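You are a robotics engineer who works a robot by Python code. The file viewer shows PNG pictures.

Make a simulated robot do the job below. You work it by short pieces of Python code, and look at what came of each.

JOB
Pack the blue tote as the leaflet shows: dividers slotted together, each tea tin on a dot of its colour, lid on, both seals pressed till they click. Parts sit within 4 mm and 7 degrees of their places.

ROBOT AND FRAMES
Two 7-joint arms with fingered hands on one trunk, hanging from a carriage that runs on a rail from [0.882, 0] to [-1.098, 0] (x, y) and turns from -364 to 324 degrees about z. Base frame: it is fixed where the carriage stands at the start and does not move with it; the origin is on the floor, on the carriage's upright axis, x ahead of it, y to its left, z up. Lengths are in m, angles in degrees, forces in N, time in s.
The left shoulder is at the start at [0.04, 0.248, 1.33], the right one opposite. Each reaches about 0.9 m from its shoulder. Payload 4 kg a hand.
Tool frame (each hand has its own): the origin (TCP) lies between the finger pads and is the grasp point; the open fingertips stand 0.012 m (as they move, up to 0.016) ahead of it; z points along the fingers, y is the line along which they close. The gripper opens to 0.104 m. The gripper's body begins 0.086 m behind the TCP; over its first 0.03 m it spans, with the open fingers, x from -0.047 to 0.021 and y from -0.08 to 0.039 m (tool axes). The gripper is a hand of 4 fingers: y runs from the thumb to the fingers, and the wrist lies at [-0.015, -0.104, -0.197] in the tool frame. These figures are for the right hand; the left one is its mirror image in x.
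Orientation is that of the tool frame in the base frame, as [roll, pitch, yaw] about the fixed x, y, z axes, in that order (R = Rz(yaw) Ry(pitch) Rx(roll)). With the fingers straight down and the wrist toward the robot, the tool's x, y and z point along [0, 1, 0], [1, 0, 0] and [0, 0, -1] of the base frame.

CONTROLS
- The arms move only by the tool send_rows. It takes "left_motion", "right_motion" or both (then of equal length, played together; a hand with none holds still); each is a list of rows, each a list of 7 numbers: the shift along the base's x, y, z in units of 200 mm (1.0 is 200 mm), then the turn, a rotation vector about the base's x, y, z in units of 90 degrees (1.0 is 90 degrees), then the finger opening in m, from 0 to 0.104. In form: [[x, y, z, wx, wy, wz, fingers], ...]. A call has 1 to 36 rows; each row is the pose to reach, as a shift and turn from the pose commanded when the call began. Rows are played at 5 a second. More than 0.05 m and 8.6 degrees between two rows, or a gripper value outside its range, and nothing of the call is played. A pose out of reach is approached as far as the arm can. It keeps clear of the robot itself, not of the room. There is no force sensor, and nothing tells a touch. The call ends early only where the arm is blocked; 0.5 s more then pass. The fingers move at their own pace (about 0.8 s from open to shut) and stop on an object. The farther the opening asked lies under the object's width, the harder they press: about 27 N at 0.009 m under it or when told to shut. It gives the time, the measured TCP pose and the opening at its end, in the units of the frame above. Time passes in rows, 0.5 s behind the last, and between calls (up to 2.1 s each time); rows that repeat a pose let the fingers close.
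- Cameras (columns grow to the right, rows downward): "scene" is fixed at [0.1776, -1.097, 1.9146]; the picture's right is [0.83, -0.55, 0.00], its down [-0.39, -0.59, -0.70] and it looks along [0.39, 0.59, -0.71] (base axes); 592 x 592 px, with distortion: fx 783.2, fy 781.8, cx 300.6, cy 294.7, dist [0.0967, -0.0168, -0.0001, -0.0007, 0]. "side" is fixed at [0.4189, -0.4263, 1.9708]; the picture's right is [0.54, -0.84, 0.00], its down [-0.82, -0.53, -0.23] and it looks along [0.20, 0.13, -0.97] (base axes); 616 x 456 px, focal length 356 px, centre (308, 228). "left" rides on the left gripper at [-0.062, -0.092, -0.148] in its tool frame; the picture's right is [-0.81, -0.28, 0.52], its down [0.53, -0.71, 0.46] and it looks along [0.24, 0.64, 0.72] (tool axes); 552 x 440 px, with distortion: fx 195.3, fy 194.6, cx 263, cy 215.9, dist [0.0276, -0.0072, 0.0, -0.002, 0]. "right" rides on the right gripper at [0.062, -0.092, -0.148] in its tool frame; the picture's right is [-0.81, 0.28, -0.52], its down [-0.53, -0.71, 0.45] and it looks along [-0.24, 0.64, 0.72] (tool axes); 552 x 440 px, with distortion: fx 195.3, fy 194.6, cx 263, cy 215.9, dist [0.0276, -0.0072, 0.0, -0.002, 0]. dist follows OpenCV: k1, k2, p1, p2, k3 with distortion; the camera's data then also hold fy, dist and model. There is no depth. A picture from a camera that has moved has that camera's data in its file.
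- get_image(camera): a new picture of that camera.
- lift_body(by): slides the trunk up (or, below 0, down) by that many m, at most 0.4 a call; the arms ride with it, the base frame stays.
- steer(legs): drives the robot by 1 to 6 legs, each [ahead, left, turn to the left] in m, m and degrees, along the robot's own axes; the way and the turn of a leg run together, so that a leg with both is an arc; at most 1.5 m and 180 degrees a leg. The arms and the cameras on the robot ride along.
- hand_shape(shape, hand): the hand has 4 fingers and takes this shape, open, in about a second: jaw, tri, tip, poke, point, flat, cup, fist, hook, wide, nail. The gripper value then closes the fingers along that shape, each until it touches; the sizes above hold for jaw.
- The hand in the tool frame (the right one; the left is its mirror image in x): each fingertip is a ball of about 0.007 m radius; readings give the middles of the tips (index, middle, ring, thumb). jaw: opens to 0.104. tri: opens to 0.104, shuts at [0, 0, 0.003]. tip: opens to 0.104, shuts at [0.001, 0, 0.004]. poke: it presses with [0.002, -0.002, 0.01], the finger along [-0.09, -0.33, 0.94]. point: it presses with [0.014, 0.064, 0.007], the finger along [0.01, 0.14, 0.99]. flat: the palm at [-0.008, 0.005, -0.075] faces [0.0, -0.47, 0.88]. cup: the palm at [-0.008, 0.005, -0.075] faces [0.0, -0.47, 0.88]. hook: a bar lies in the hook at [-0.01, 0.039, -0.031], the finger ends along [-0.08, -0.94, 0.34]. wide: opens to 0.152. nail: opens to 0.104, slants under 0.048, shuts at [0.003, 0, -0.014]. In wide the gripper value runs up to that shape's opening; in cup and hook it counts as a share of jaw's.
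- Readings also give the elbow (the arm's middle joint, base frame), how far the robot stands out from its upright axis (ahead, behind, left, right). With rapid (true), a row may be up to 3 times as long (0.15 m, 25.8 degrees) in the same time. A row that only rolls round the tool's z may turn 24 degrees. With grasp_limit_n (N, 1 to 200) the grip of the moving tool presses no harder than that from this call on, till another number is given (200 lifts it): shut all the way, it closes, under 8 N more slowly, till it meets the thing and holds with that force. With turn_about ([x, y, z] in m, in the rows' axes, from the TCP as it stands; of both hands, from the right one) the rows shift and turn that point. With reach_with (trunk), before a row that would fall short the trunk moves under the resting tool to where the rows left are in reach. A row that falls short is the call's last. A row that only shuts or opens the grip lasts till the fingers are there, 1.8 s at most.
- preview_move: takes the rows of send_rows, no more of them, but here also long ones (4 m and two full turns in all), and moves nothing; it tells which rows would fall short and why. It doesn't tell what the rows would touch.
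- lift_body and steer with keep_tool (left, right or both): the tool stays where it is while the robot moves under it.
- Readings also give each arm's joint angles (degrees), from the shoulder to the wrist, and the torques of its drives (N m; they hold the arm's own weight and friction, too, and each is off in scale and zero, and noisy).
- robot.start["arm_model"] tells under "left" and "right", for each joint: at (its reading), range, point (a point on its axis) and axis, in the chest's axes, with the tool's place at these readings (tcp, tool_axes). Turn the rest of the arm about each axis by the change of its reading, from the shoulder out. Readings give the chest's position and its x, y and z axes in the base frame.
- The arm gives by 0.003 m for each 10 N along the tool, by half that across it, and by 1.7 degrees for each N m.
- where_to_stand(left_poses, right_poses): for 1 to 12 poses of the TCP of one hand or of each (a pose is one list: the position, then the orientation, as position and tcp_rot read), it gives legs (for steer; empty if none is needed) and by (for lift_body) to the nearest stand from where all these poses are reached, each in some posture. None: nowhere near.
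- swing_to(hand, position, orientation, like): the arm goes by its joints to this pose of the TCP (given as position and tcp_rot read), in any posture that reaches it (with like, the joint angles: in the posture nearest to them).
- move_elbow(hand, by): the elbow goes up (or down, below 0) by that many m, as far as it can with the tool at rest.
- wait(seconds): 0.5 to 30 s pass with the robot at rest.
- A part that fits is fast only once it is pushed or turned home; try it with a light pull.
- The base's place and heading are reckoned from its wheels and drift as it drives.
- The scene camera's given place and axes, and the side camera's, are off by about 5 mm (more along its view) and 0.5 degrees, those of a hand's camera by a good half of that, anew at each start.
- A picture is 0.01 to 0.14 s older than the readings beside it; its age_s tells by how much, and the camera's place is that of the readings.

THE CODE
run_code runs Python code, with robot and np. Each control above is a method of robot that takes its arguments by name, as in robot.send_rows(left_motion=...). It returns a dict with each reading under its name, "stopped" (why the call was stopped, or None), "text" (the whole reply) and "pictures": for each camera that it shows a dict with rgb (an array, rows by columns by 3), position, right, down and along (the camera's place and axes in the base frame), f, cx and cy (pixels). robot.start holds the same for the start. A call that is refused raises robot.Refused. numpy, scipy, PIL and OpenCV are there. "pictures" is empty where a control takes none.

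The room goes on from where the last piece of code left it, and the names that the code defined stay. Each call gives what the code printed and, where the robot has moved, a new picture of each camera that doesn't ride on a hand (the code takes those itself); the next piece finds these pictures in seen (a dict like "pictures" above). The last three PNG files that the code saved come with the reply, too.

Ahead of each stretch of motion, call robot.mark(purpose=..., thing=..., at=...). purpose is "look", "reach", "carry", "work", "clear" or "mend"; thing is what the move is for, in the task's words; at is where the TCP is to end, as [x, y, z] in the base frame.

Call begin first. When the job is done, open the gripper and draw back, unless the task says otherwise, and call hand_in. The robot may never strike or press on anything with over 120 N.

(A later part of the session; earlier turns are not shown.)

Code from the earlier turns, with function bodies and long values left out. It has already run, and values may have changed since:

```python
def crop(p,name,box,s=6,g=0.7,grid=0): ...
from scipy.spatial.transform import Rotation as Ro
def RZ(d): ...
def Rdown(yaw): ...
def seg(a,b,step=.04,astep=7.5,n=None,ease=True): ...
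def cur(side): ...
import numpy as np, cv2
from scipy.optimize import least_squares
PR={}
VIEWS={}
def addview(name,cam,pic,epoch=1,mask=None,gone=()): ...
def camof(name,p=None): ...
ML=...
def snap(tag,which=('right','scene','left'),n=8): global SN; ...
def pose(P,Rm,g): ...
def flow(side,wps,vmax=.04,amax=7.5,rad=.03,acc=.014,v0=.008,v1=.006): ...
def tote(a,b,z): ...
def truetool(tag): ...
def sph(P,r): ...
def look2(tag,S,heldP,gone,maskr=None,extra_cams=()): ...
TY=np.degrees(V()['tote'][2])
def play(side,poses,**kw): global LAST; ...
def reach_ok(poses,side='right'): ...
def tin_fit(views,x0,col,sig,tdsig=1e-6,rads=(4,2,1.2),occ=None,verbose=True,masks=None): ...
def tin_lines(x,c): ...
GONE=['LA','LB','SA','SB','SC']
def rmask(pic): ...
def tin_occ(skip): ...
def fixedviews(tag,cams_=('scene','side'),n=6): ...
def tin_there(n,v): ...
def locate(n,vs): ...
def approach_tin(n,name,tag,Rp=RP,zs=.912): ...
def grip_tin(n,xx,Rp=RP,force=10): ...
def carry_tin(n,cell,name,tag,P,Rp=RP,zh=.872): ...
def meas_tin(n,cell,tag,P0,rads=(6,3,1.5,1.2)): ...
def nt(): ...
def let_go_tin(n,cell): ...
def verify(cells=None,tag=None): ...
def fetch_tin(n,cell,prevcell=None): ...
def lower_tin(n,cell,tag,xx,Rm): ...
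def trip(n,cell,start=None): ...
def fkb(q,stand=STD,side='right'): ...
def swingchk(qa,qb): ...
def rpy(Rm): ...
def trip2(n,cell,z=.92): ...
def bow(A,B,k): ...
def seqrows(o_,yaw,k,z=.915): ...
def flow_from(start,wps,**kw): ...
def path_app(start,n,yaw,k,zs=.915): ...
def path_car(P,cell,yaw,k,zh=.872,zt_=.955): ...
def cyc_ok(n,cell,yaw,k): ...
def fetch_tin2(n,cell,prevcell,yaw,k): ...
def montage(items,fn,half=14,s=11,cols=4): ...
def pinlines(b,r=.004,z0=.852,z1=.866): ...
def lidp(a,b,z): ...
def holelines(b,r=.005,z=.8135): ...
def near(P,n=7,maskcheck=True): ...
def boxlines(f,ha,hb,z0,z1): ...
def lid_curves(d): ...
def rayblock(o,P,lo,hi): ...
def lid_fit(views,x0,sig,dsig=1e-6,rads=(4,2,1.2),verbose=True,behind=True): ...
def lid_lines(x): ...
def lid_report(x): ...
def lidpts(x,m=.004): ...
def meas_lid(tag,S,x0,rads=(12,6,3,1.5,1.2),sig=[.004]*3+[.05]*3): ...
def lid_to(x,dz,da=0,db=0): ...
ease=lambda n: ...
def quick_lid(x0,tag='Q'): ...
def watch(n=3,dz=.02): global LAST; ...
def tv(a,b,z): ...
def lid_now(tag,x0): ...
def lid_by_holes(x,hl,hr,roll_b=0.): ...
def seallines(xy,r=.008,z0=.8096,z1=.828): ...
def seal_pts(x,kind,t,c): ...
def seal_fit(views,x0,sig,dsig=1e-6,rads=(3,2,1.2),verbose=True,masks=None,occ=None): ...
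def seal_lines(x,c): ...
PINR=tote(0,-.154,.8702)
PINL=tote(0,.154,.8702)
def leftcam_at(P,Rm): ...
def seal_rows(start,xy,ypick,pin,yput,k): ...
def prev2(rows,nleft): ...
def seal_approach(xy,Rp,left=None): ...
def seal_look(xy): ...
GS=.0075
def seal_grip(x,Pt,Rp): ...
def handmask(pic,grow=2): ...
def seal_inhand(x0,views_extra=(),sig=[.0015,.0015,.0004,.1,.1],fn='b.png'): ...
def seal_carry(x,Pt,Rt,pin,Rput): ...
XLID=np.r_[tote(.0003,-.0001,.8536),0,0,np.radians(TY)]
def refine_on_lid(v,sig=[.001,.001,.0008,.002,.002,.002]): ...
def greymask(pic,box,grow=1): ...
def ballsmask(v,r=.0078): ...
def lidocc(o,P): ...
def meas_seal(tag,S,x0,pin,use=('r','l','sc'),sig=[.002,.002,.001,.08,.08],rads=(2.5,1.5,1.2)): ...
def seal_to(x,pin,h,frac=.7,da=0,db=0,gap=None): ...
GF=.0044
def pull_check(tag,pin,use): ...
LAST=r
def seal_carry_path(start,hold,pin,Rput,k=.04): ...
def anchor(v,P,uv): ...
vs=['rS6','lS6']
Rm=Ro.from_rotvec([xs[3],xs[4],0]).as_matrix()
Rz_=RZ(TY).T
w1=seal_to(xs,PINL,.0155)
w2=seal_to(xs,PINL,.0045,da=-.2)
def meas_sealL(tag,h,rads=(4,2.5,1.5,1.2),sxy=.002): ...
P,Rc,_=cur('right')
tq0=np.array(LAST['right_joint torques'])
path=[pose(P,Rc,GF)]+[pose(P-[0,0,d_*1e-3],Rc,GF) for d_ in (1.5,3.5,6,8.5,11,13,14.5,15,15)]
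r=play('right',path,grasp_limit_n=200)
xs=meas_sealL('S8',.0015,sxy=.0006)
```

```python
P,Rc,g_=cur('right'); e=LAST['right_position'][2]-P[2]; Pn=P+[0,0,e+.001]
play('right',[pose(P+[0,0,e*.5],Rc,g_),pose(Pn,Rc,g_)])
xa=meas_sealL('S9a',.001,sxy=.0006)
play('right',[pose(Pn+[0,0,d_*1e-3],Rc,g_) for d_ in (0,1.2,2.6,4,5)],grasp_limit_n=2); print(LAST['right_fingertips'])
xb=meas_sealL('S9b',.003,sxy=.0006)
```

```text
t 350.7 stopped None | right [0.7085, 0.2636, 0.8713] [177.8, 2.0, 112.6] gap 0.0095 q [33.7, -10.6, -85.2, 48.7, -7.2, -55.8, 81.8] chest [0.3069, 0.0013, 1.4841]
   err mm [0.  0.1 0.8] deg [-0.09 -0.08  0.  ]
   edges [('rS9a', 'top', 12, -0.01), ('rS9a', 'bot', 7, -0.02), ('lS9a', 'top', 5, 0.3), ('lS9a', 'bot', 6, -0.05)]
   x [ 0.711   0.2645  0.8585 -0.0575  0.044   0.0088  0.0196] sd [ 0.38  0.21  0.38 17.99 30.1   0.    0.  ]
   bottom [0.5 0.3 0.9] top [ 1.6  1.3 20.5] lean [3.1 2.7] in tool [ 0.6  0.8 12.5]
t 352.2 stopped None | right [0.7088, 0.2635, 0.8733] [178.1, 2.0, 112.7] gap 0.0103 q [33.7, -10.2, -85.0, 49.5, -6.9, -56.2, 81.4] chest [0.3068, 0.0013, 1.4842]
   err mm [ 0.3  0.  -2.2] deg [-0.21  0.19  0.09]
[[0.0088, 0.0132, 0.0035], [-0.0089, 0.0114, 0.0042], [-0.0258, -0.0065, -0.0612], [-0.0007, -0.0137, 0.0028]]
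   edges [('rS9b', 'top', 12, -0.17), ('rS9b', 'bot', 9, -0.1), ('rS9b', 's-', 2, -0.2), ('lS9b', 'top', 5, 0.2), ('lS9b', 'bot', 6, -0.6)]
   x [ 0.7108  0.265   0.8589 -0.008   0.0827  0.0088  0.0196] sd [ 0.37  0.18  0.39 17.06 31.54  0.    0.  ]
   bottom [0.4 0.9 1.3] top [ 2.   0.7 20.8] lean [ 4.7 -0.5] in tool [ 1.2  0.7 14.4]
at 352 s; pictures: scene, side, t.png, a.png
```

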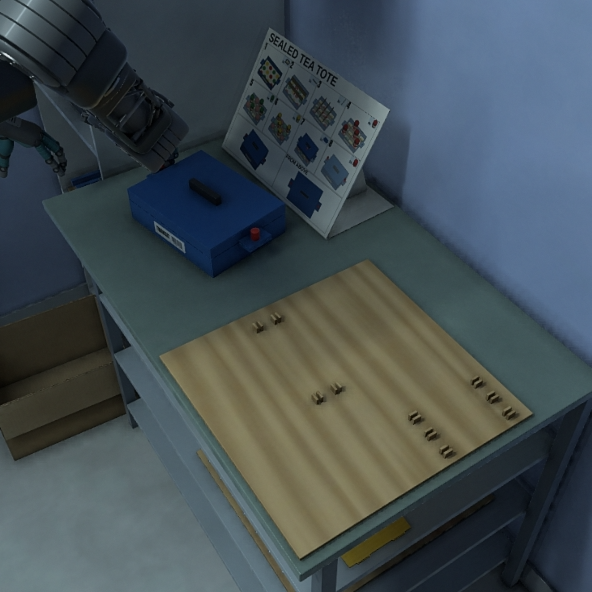

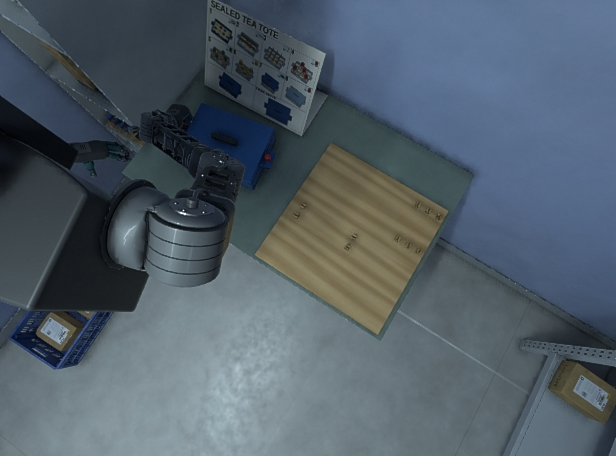

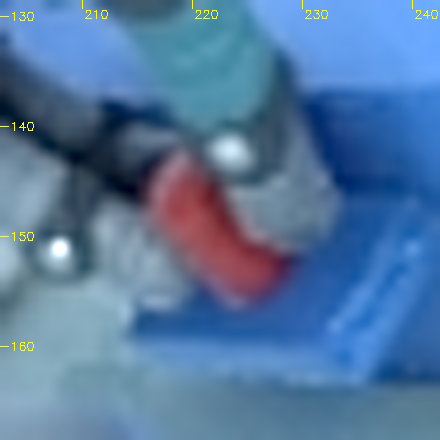

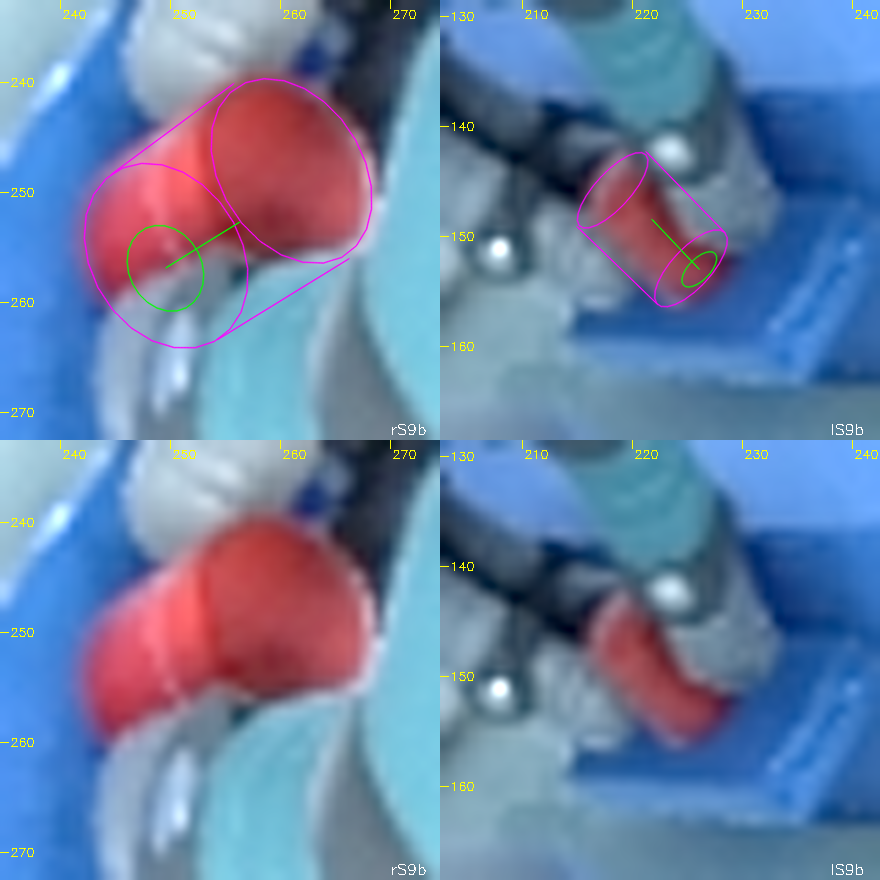

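```python
P,Rc,_=cur('right'); END=np.array([.64,.10,1.0])
robot.mark(purpose='clear',thing='seal',at=list(map(float,END)))
play('right',[pose(P-[0,0,.002],Rc,.026)])
P,Rc,g0=cur('right')
path=flow('right',[(np.r_[P[:2],.935],Rc,g0),(END,Rdown(112),.09)],vmax=.04,amax=7,rad=.025); assert reach_ok(path)
play('right',path)
SF=snap('F',('right','left','scene','side'),10)
look2('F',SF,lidpts(XLID)[[1,3,5,7,8,9,10,11]]+[0,0,.002],GONE,maskr=rmask(SF['right']),extra_cams=('scene','side'))
x_=lid_fit(['scF','sdF','rF'],XLID,[.002,.002,.001,.01,.01,.01],rads=(2.5,1.5,1.2),verbose=False); lid_report(x_)
for pin,vs in ((PINL,['lF','rF','sdF']),(PINR,['scF','rF','sdF'])):
    try:
        x=seal_fit(vs,[*pin[:2],.859,0,0],[.001,.001,.003,.02,.02],rads=(2,1.2),occ=lidocc); print(np.round(RZ(TY).T@(x[:3]-np.r_[pin[:2],.8584])*1000,1))
    except Exception as e: print(e)
crop(SF['right'],'a.png',(0,0,552,440),2); crop(SF['left'],'b.png',(160,20,360,200),5); crop(SF['side'],'c.png',(160,80,320,210),6);
```

```text
t 352.9 stopped None | right [0.7089, 0.2649, 0.8741] [177.8, 1.8, 112.7] gap 0.0174 q [33.7, -10.2, -84.9, 49.7, -7.0, -56.1, 81.5] chest [0.3069, 0.0015, 1.4843]
   err mm [0.4 1.4 0.6] deg [ 0.09 -0.01  0.1 ]
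t 355.5 stopped None | right [0.6396, 0.1011, 1.0003] [179.9, -0.1, 111.8] gap 0.0898 q [34.5, 26.8, -88.8, 113.6, -1.7, -82.7, 83.7] chest [0.3068, 0.0014, 1.4844]
   err mm [-0.4  1.1  0.3] deg [ 0.13 -0.06 -0.2 ]
{'rF': (29, 0.27), 'lF': (54, 0.1)}
{'rF': [0.4, -0.5, 0.3, 0.5, 0.1, -0.5], 'lF': [0.0, -0.0, -0.1, 0.2, 0.0, 0.2]}
   lid centre (a,b,z) mm [1.4 1.2 1.1] rot deg (about a,b,z) [ 0.16  0.31 -0.03]
   hole 1 [1.5 1.2 1.5]
   hole -1 [1.3 1.2 0.6]
   edges [('lF', 'top', 10, 0.04), ('lF', 'bot', 10, -0.18), ('lF', 's+', 5, 0.09), ('lF', 's-', 5, 0.27), ('rF', 'top', 11, -0.22), ('rF', 'bot', 11, -0.01), ('rF', 's+', 2, 0.65), ('rF', 's-', 5, -0.08), ('sdF', 'top', 6, 0.24), ('sdF', 's+', 2, -0.01), ('sdF', 's-', 3, 0.13)]
   x [ 0.7111  0.2643  0.8586 -0.0075  0.0005  0.0088  0.0196] sd [ 0.23  0.18  0.19 14.17 15.45  0.    0.  ]
[0.5 0.1 0.2]
   edges [('scF', 'top', 9, -0.08), ('scF', 'bot', 9, -0.05), ('scF', 's+', 4, -0.06), ('scF', 's-', 4, 0.02), ('rF', 'top', 10, 0.02), ('rF', 'bot', 3, 0.0), ('rF', 's+', 5, 0.08), ('rF', 's-', 3, 0.41), ('sdF', 'top', 6, -0.11), ('sdF', 'bot', 6, 0.2), ('sdF', 's+', 3, -0.02), ('sdF', 's-', 3, -0.24)]
   x [ 0.7727 -0.0374  0.8588  0.0018  0.0013  0.0088  0.0196] sd [ 0.2   0.22  0.22 15.53 14.64  0.    0.  ]
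[0.1 0.1 0.4]
at 355 s; pictures: scene, side, a.png, b.png, c.png
```

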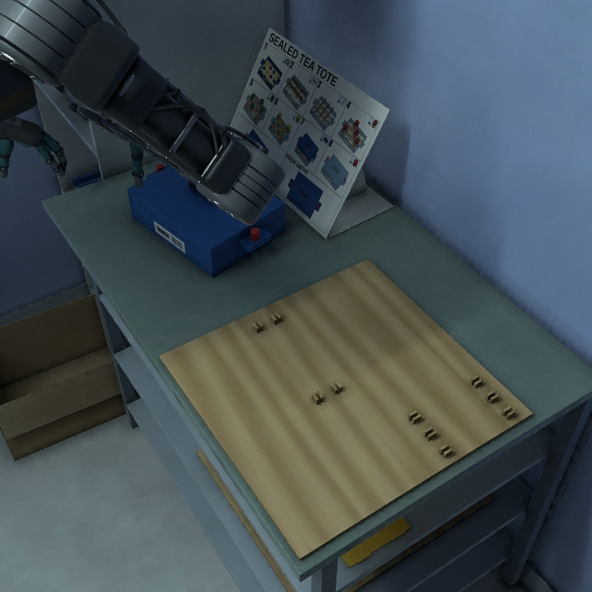

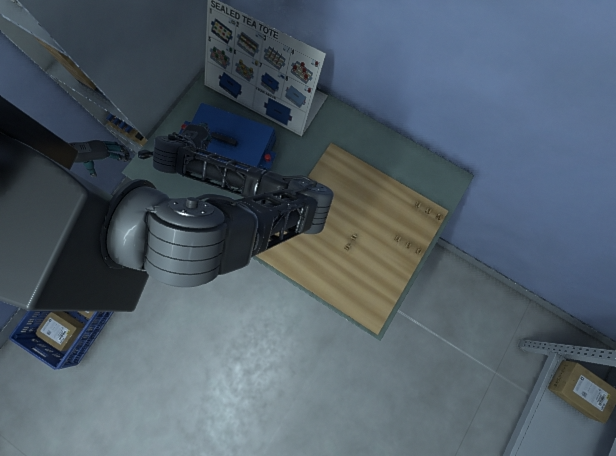

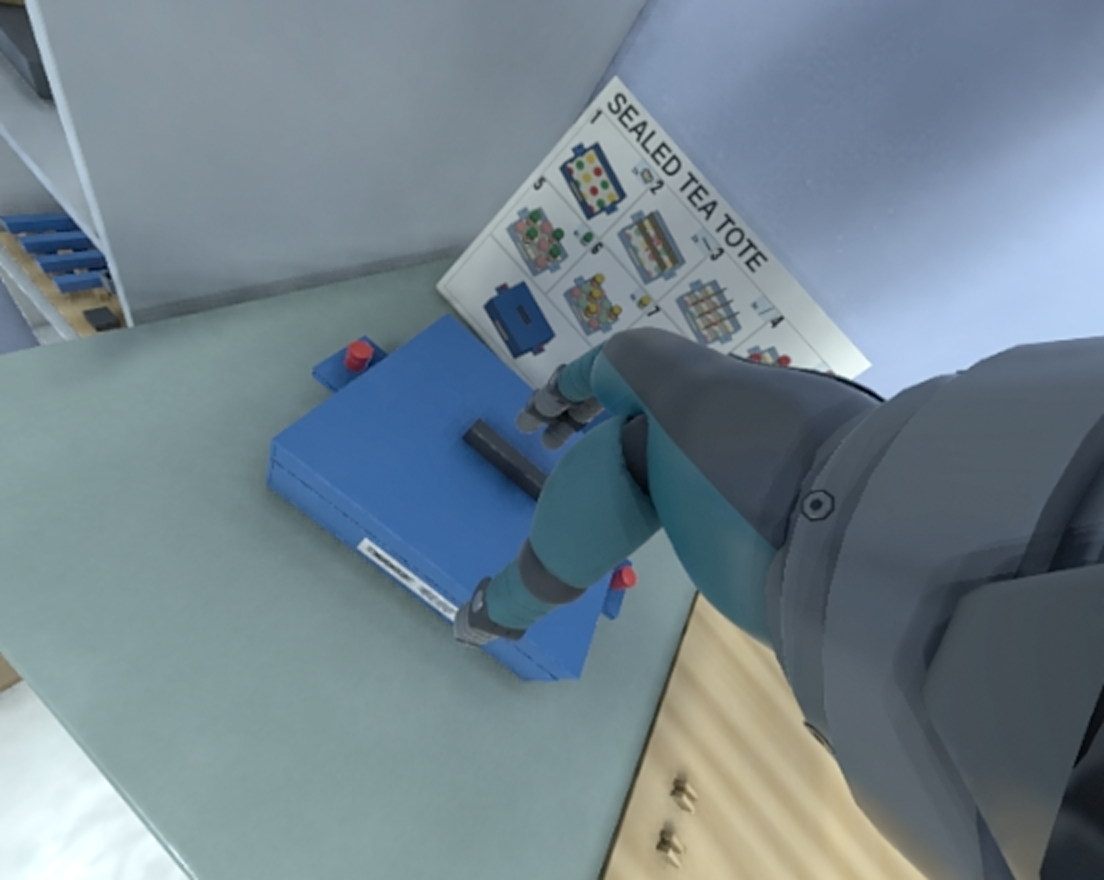

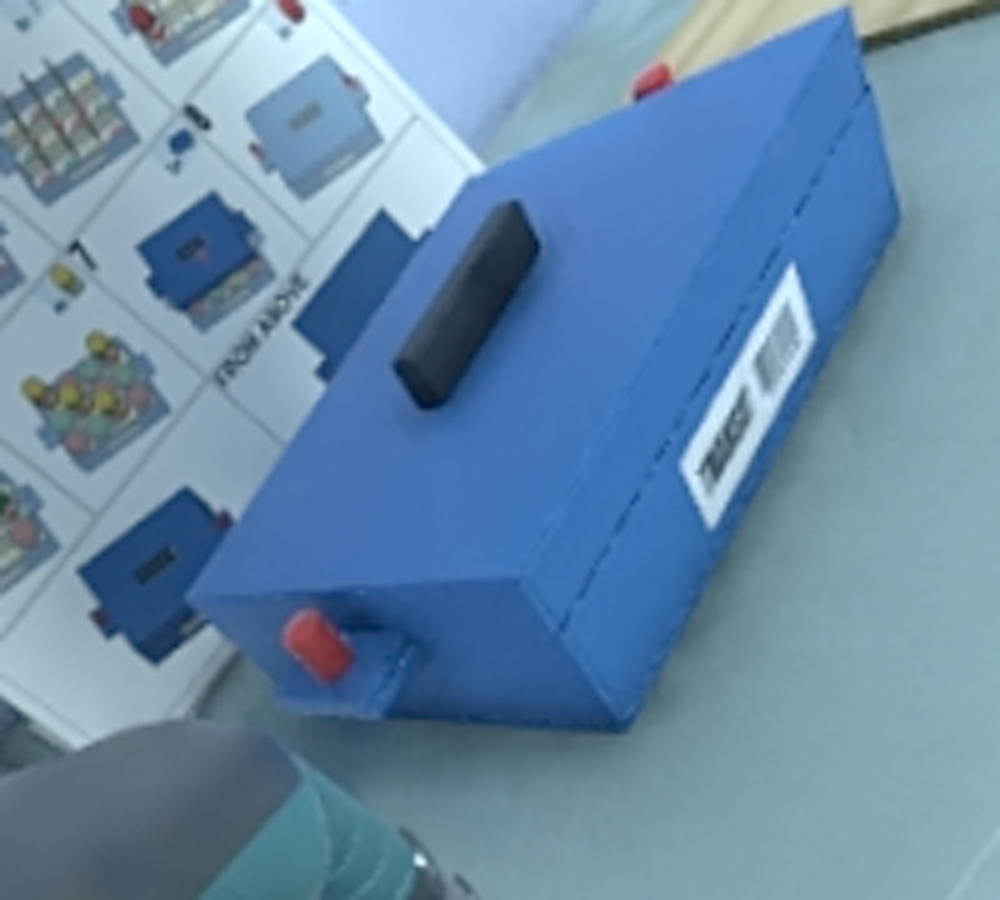

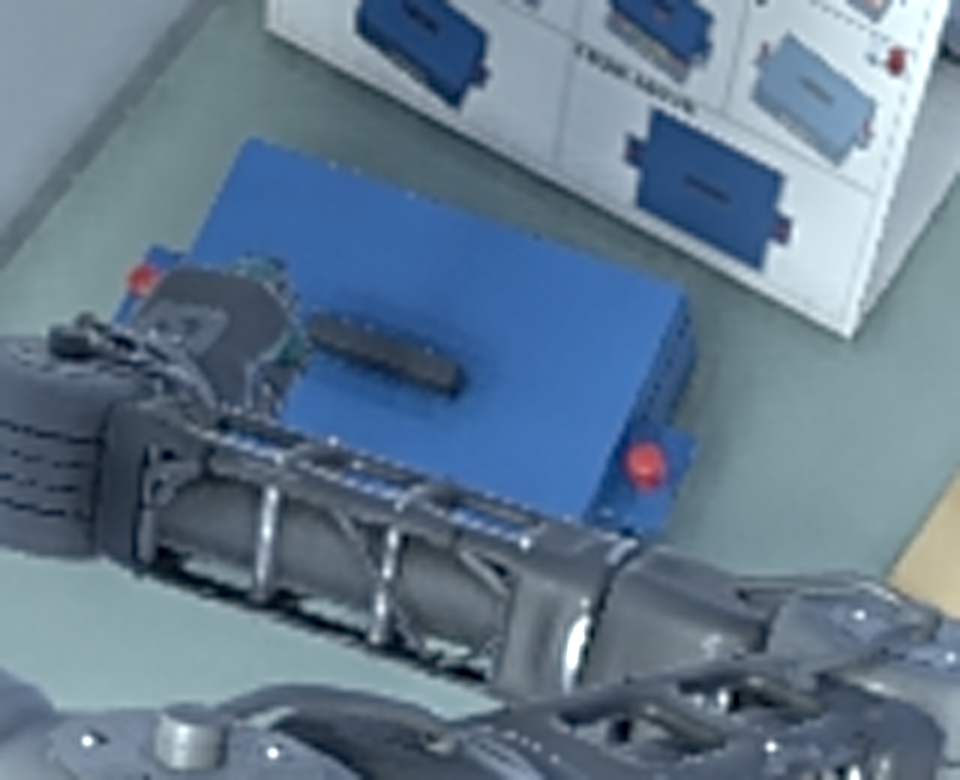

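Request:
hand_in()

```text
Handed in.
```

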